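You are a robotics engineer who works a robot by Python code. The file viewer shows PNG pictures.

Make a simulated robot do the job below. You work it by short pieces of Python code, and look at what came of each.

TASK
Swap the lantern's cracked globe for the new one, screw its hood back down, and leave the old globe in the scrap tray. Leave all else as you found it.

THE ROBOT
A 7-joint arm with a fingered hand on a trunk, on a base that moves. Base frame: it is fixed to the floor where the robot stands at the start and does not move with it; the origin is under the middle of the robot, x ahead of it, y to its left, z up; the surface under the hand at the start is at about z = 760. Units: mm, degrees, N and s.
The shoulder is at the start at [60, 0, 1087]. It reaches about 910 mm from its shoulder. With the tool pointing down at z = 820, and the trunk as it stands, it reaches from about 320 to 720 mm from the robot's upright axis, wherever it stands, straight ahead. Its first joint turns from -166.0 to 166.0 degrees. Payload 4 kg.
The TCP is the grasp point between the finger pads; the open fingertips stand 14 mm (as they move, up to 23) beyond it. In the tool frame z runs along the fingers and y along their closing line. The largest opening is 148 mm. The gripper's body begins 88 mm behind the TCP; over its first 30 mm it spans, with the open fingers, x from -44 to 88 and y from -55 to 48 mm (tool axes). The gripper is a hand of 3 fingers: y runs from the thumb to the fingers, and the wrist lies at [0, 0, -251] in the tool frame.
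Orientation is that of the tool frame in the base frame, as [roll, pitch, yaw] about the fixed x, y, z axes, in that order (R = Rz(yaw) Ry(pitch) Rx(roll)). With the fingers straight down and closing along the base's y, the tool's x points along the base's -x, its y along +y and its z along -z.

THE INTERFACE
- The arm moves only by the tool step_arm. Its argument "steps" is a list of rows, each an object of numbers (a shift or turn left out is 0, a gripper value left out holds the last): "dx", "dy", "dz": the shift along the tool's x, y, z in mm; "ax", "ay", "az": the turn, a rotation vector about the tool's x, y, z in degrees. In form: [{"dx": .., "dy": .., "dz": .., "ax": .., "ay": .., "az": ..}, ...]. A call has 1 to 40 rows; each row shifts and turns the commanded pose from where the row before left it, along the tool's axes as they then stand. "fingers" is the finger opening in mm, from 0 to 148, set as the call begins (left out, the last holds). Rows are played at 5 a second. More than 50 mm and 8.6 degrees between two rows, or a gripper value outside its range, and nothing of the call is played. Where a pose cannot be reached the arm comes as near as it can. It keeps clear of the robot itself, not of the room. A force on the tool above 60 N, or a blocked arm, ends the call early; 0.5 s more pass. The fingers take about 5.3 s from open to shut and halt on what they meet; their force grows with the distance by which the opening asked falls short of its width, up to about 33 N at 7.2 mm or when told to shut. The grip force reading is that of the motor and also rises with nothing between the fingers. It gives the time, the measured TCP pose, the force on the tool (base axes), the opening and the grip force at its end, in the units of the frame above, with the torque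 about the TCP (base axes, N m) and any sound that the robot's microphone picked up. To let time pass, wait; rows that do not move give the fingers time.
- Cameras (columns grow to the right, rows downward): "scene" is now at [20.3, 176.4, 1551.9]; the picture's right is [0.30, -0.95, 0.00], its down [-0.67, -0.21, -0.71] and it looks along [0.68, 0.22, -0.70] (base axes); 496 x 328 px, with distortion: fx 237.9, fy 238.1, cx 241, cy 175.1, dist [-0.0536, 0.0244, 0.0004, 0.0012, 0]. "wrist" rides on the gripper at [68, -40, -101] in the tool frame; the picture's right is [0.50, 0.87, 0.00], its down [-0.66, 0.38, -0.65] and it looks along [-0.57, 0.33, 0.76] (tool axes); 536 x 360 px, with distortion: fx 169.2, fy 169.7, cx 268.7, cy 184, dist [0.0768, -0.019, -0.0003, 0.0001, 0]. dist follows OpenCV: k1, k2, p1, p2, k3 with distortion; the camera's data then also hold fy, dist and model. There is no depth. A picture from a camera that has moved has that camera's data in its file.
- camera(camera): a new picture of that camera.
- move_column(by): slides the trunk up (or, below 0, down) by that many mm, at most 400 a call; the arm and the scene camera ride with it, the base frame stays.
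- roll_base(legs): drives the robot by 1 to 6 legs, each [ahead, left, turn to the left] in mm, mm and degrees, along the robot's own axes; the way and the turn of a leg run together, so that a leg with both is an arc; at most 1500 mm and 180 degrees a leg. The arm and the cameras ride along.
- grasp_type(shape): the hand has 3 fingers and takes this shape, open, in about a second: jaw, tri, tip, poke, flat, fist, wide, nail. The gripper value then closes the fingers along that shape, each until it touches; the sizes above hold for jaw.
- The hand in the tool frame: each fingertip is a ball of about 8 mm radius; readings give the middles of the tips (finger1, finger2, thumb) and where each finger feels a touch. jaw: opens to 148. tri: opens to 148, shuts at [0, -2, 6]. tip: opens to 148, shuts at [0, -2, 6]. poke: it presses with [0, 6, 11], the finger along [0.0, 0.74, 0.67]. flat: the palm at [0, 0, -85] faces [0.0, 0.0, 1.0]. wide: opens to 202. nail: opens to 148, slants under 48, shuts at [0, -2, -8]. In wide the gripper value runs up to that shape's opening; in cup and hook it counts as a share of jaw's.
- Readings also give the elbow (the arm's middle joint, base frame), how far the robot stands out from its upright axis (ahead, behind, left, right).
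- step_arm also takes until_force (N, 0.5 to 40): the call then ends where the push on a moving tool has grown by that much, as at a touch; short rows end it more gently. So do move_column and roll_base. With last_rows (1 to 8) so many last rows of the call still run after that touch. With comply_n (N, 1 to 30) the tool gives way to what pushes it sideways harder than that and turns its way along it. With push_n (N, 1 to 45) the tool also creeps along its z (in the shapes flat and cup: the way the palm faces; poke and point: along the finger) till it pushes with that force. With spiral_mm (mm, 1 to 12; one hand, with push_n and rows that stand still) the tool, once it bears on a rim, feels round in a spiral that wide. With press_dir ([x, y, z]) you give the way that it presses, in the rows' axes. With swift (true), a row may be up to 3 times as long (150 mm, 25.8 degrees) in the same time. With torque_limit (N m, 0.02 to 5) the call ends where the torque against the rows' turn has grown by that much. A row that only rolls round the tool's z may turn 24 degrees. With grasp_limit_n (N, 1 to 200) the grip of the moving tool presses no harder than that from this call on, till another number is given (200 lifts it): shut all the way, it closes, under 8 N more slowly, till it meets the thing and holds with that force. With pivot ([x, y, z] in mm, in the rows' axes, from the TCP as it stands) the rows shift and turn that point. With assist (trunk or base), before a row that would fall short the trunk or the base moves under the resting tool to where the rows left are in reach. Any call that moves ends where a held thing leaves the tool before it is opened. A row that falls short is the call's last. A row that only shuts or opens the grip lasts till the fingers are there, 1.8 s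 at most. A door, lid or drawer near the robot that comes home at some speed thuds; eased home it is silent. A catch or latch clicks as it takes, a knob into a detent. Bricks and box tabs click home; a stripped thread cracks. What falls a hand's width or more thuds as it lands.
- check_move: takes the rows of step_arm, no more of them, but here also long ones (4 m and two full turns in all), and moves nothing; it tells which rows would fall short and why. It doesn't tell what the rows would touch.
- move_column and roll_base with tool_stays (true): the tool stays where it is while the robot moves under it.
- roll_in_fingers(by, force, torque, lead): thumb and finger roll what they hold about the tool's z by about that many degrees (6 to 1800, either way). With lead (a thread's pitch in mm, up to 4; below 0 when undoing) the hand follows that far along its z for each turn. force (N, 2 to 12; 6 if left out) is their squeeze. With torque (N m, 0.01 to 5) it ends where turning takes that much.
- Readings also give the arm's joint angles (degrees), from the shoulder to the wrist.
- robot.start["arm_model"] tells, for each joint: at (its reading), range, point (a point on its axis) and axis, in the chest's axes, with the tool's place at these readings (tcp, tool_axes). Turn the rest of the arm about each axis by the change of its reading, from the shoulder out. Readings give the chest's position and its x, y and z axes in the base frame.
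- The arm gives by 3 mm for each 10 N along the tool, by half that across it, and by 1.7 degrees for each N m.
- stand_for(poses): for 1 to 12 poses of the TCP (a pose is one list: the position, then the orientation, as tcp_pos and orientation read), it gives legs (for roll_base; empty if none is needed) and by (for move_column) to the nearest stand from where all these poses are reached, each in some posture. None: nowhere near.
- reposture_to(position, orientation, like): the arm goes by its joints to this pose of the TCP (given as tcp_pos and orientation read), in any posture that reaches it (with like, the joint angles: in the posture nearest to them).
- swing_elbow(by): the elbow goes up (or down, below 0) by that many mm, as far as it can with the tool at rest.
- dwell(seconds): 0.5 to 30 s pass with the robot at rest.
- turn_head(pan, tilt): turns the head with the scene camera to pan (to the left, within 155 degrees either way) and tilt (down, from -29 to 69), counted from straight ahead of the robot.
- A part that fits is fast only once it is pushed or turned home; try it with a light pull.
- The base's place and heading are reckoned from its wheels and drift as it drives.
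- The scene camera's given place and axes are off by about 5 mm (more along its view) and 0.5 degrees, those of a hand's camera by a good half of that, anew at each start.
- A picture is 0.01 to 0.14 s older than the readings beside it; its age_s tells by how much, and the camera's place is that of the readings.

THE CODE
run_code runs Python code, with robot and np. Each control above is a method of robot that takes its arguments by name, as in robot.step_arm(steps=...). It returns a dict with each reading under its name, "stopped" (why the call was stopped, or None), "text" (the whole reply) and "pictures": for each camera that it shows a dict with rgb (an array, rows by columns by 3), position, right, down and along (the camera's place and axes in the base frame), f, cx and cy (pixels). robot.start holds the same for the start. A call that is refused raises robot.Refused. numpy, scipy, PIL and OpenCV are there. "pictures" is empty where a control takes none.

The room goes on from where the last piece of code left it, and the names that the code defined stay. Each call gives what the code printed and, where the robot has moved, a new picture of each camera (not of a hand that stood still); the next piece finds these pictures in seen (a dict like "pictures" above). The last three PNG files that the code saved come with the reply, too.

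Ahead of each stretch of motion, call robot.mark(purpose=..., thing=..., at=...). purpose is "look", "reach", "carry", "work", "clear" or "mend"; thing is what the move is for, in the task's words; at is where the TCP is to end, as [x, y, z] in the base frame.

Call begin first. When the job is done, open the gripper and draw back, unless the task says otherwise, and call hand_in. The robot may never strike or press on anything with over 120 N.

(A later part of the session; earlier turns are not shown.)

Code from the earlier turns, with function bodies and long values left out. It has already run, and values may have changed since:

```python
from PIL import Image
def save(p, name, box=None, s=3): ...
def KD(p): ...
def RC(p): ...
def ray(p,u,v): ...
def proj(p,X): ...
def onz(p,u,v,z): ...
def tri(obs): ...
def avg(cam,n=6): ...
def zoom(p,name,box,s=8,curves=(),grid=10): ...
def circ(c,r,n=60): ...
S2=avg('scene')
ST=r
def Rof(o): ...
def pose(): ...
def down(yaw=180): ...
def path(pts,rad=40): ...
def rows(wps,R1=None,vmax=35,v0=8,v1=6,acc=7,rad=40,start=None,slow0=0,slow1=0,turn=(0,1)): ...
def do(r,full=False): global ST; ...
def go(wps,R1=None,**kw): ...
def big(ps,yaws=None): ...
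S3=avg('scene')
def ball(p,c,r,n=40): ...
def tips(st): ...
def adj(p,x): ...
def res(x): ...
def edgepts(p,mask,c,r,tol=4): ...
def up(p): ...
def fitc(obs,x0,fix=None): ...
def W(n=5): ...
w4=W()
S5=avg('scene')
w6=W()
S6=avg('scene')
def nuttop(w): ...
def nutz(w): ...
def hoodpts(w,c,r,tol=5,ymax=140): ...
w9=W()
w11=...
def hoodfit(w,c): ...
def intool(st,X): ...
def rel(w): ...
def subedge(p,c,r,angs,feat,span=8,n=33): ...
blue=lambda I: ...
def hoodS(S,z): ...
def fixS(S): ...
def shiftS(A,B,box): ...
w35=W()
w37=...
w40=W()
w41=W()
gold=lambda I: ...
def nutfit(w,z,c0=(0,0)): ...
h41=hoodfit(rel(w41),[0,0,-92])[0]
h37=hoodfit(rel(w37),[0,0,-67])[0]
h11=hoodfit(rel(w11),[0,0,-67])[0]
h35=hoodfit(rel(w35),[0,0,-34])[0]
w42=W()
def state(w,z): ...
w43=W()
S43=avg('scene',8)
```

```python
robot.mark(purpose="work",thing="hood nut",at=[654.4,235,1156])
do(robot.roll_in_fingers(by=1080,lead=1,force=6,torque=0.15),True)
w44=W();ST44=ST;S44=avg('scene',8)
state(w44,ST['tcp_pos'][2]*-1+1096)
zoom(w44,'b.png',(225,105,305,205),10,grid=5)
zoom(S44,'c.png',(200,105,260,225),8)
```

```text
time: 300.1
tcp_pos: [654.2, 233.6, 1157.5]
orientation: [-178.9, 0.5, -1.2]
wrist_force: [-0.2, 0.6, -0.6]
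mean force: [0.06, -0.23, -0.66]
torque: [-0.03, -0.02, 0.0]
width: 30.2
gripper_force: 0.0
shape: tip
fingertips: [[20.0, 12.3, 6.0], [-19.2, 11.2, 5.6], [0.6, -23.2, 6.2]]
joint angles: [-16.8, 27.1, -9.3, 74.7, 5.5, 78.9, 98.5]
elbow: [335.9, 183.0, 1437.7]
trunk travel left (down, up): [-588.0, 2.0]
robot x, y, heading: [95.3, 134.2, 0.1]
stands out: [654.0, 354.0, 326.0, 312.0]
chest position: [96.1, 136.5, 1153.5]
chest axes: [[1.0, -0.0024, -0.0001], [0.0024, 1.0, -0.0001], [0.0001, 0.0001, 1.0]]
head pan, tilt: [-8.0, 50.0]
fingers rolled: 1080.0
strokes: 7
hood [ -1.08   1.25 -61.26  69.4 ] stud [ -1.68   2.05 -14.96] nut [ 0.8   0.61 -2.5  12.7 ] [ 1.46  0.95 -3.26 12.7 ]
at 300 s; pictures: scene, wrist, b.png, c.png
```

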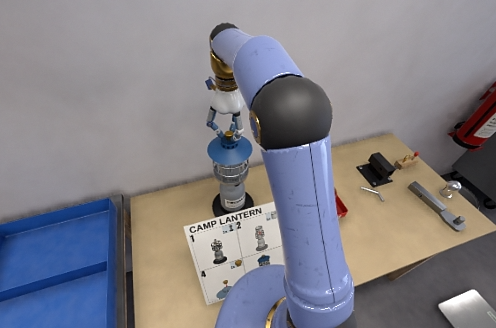

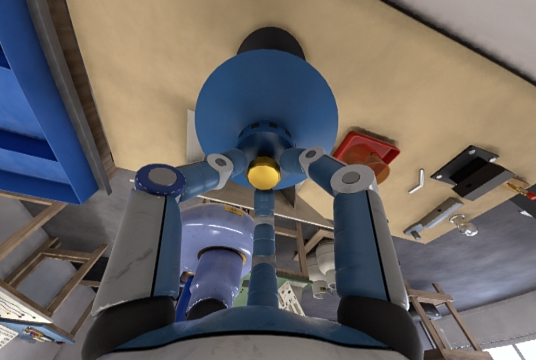

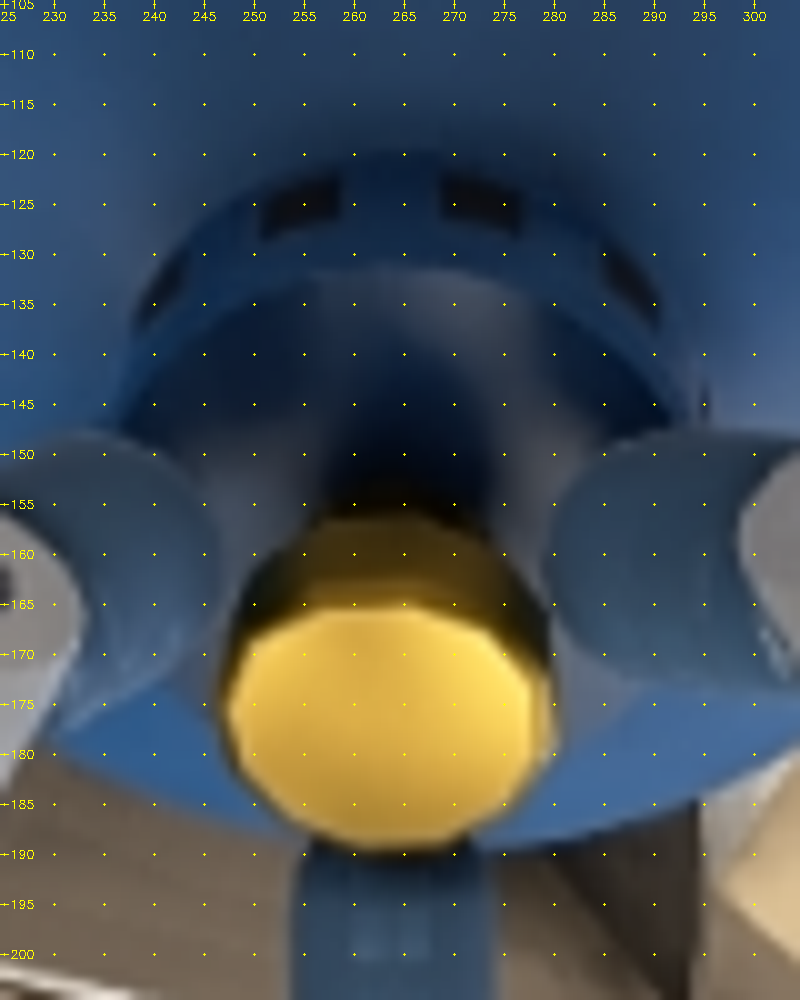

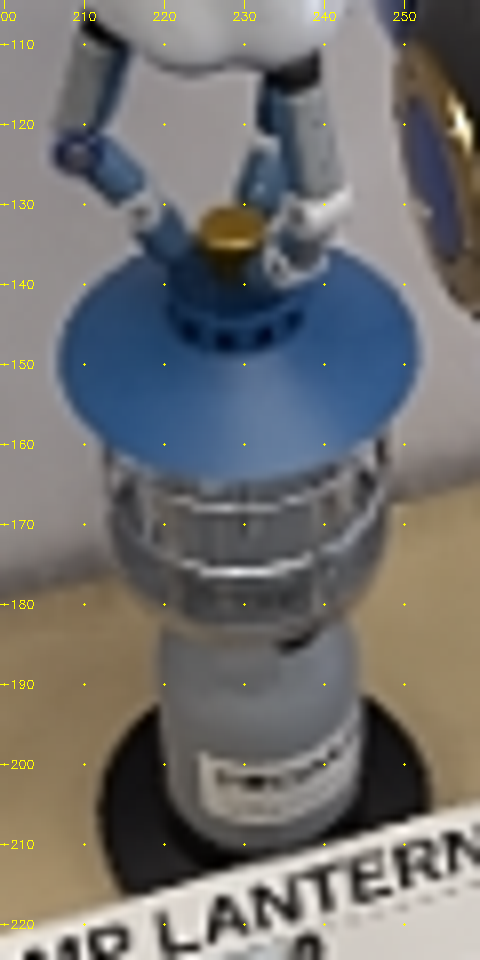

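```python
do(robot.roll_in_fingers(by=900,lead=1,force=8,torque=0.22),True)
w45=W();ST45=ST;S45=avg('scene',8)
state(w45,ST['tcp_pos'][2]*-1+1096)
zoom(w45,'b.png',(225,105,305,205),10,grid=5)
zoom(S45,'c.png',(200,105,260,225),8)
for S in (S3,S5,S6,S44,S45):
    I=S['rgb'].astype(float)[126:137,221:237];m=np.clip(I[...,0]-I[...,2]-15,0,40);print((m.sum(1)/40).round(1))
```

```text
time: 346.7
tcp_pos: [652.7, 231.9, 1155.4]
orientation: [-178.3, -0.7, 57.3]
wrist_force: [0.1, 0.4, -0.2]
mean force: [-0.23, -0.19, 0.32]
torque: [0.0, -0.02, -0.01]
width: 34.7
gripper_force: 0.0
shape: tip
fingertips: [[22.1, 11.7, 5.9], [-21.4, 12.5, 6.0], [0.5, -25.3, 5.6]]
joint angles: [-11.1, 27.0, -1.3, 74.8, 2.2, 79.0, 42.1]
elbow: [338.8, 168.3, 1436.2]
trunk travel left (down, up): [-588.0, 2.0]
robot x, y, heading: [95.3, 134.2, 0.1]
stands out: [620.0, 354.0, 326.0, 312.0]
chest position: [96.1, 136.5, 1153.5]
chest axes: [[1.0, -0.0024, -0.0001], [0.0024, 1.0, -0.0001], [0.0001, 0.0001, 1.0]]
head pan, tilt: [-8.0, 50.0]
fingers rolled: 473.0
strokes: 6
stopped: the twist at the wrist rose to the torque asked for
hood [ -1.54   1.87 -58.96  69.4 ] stud [ -2.14   2.67 -12.66] nut [-0.4   1.01 -2.5  12.7 ] [-0.96  0.71 -1.83 12.7 ]
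[1.  0.8 0.6 0.4 2.  5.7 7.2 7.8 7.8 7.2 5.6]
[0.  0.  0.  0.1 2.6 6.2 7.7 8.  7.9 7.1 5. ]
[0.  0.  0.  0.9 4.7 7.3 8.1 7.9 7.1 5.4 3.1]
[0.  0.  0.  0.  1.1 5.4 7.4 8.2 7.8 7.  4.3]
[0.  0.  0.  0.  0.8 3.9 6.4 6.8 6.  5.4 4.5]
at 347 s; pictures: scene, wrist, b.png, c.png
```

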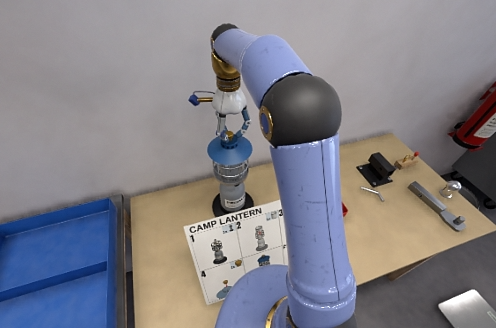

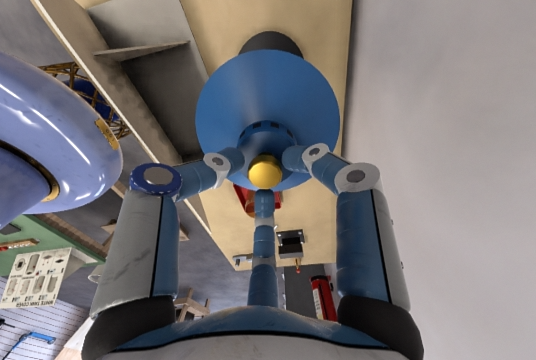

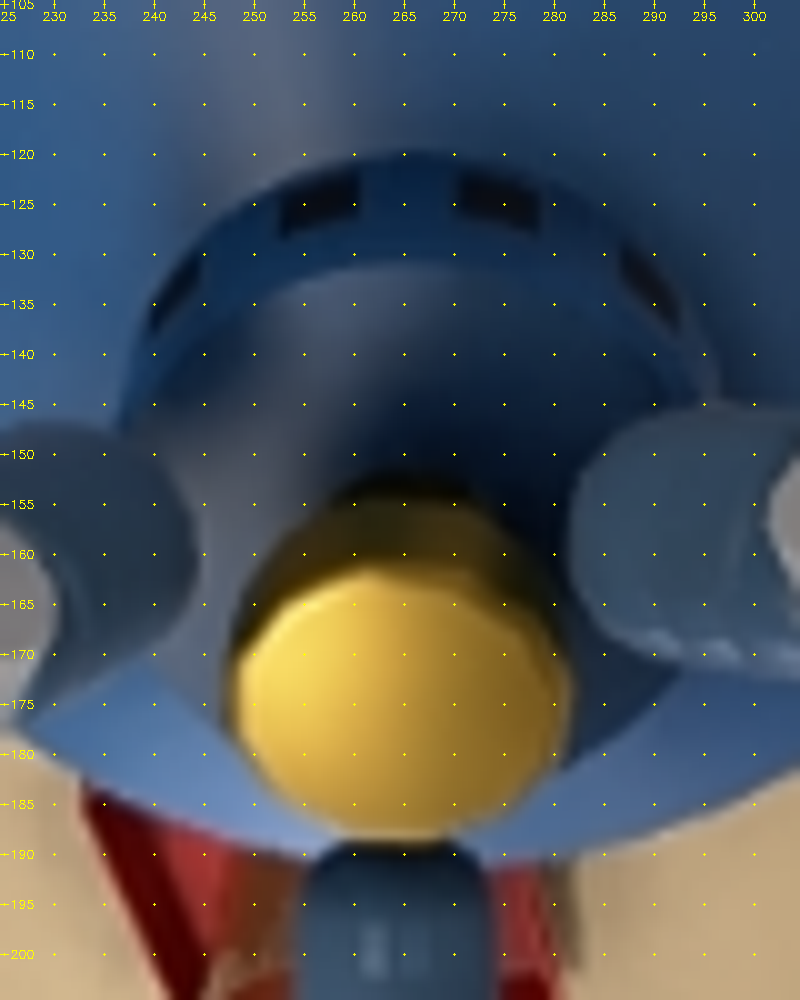

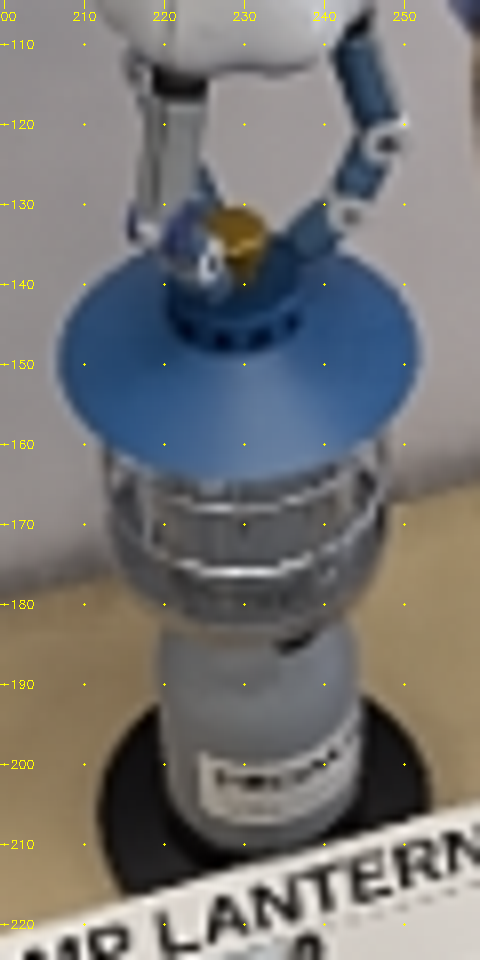

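```python
robot.mark(purpose="clear",thing="lantern",at=[500,40,1260])
p,R=pose()
go([[p[0],p[1],1240],[500,40,1260]],down(57),fingers=70,vmax=32,rad=45,v0=6,v1=6,acc=5)
S46=avg('scene',10);w46=W()
def side(A,B,box,s,name):
    a=[Image.fromarray(x['rgb']).crop(box).resize(((box[2]-box[0])*s,(box[3]-box[1])*s),Image.BICUBIC) for x in (A,B)]
    Image.fromarray(np.hstack([np.array(x) for x in a])).save(name)
side(S2,S46,(198,122,262,222),9,'a.png')
zoom(S46,'b.png',(100,100,480,328),4,grid=0)
print(shiftS(S2,S46,(221,127,237,140)),shiftS(S2,S46,(208,185,256,210)),shiftS(S2,S46,(185,215,260,260)))
```

```text
time: 350.6 | tcp_pos: [499.9, 40.4, 1261.2] | orientation: [-179.7, 0.1, 57.1] | wrist_force: [-0.7, -0.9, -0.2] | torque: [0.0, -0.02, -0.03] | width: 69.8 | gripper_force: 0.0 | fingertips: [[37.0, 21.4, 5.3], [-37.4, 21.0, 6.5], [0.4, -43.7, 5.9]] | joint angles: [4.4, -0.6, -10.9, 93.3, -0.1, 87.5, 17.5] | joints allow a turn about the tool's z of: [150.0, -190.0] | chest position: [96.1, 136.4, 1153.5]
[-0.18  0.44] [-0.11  0.19] [0.05 0.26]
at 351 s; pictures: scene, wrist, a.png, b.png
```

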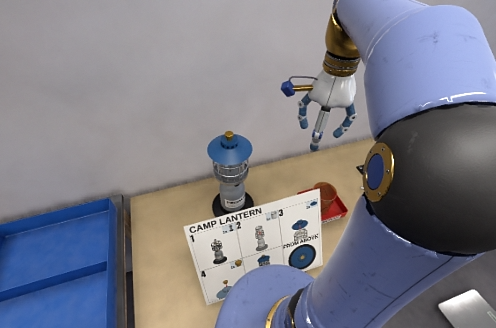

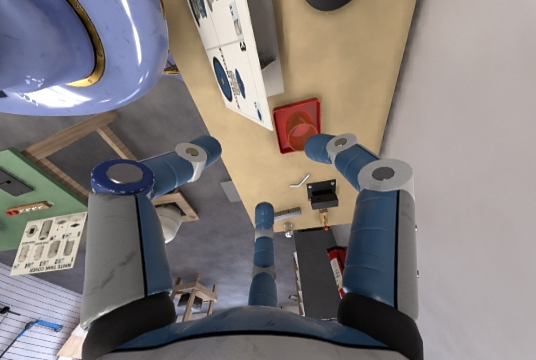

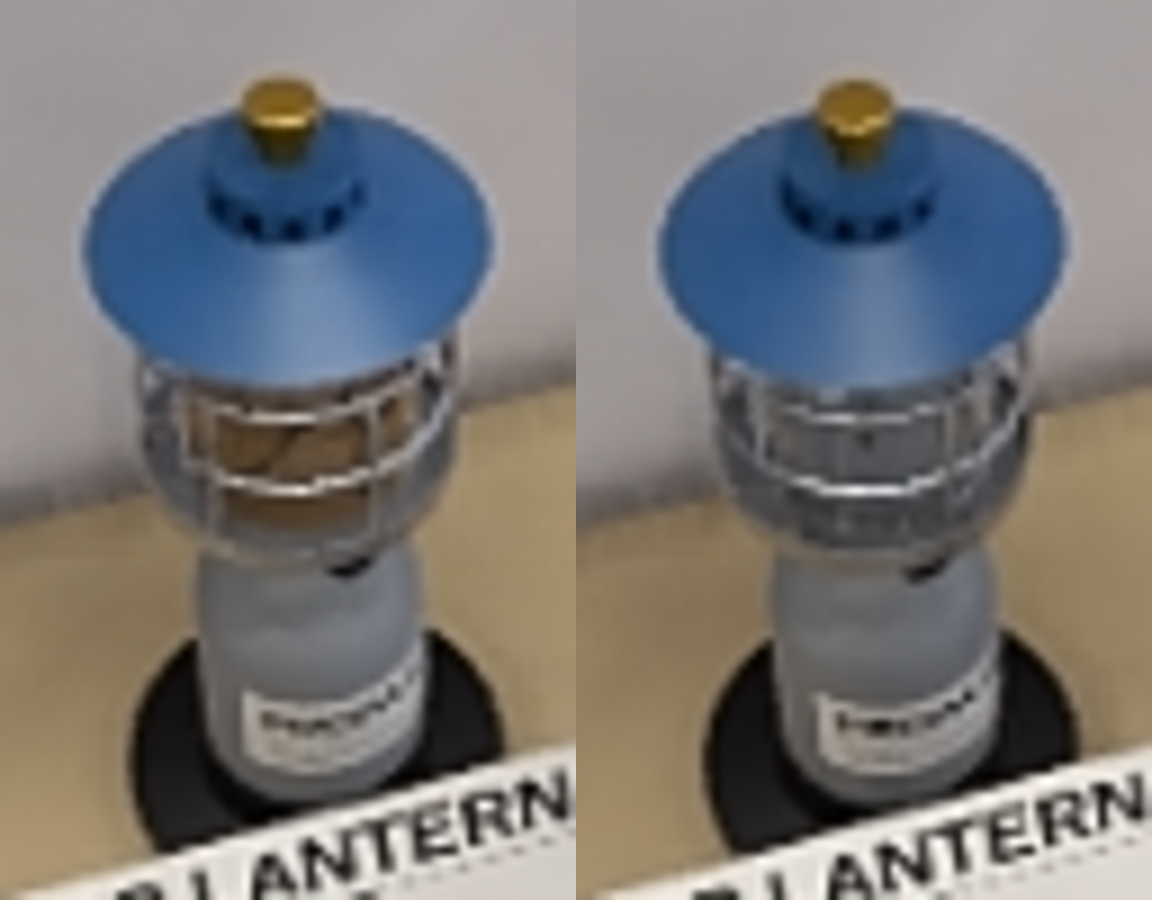

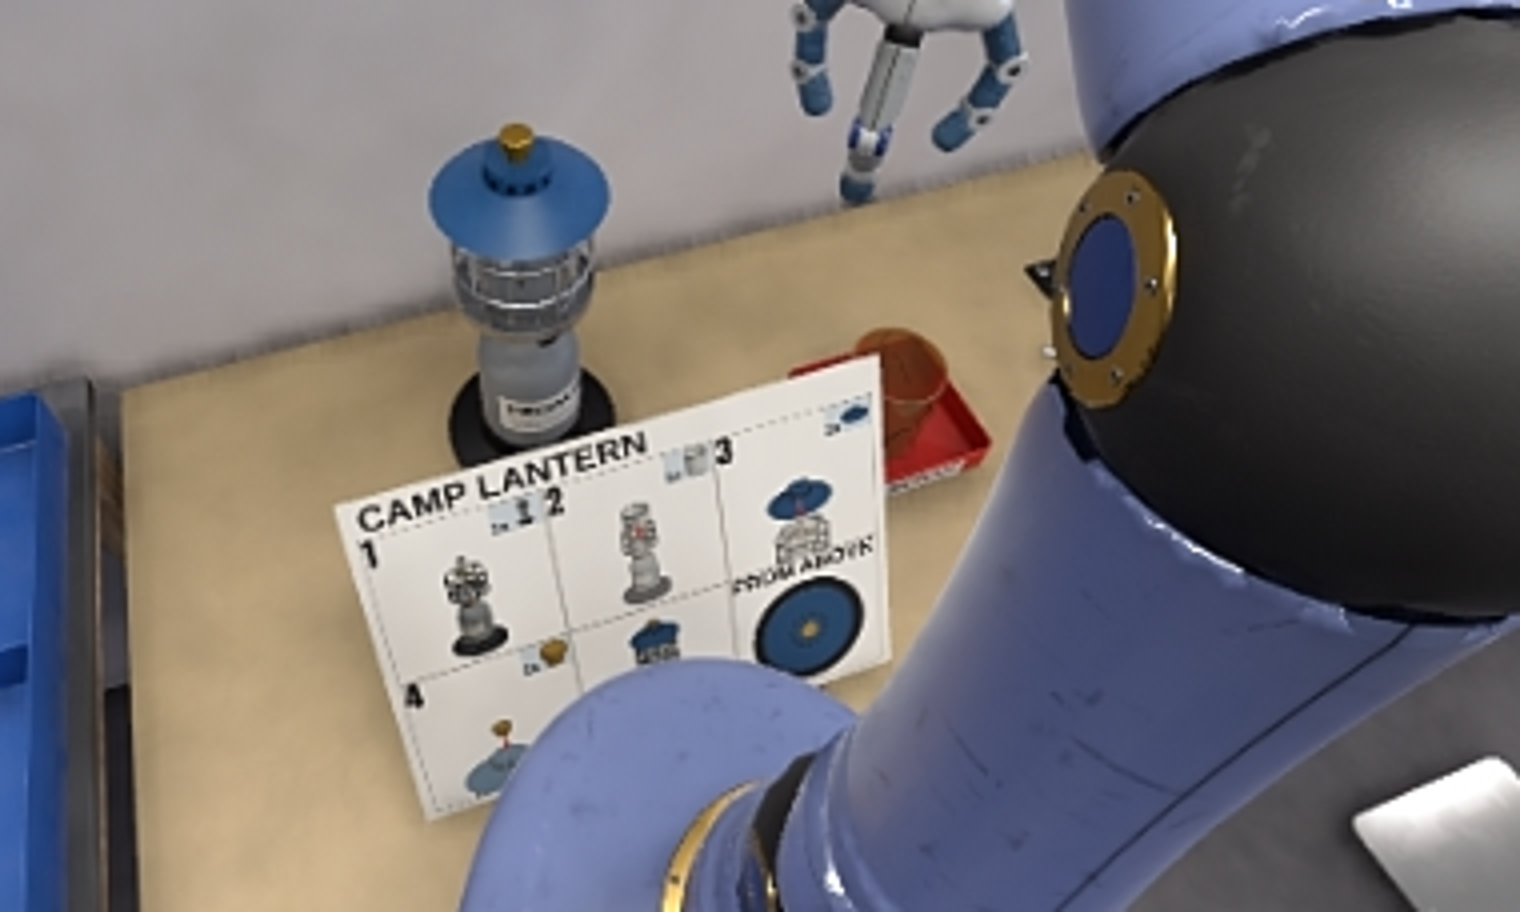

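Request:
hand_in()

```text
Handed in.
```

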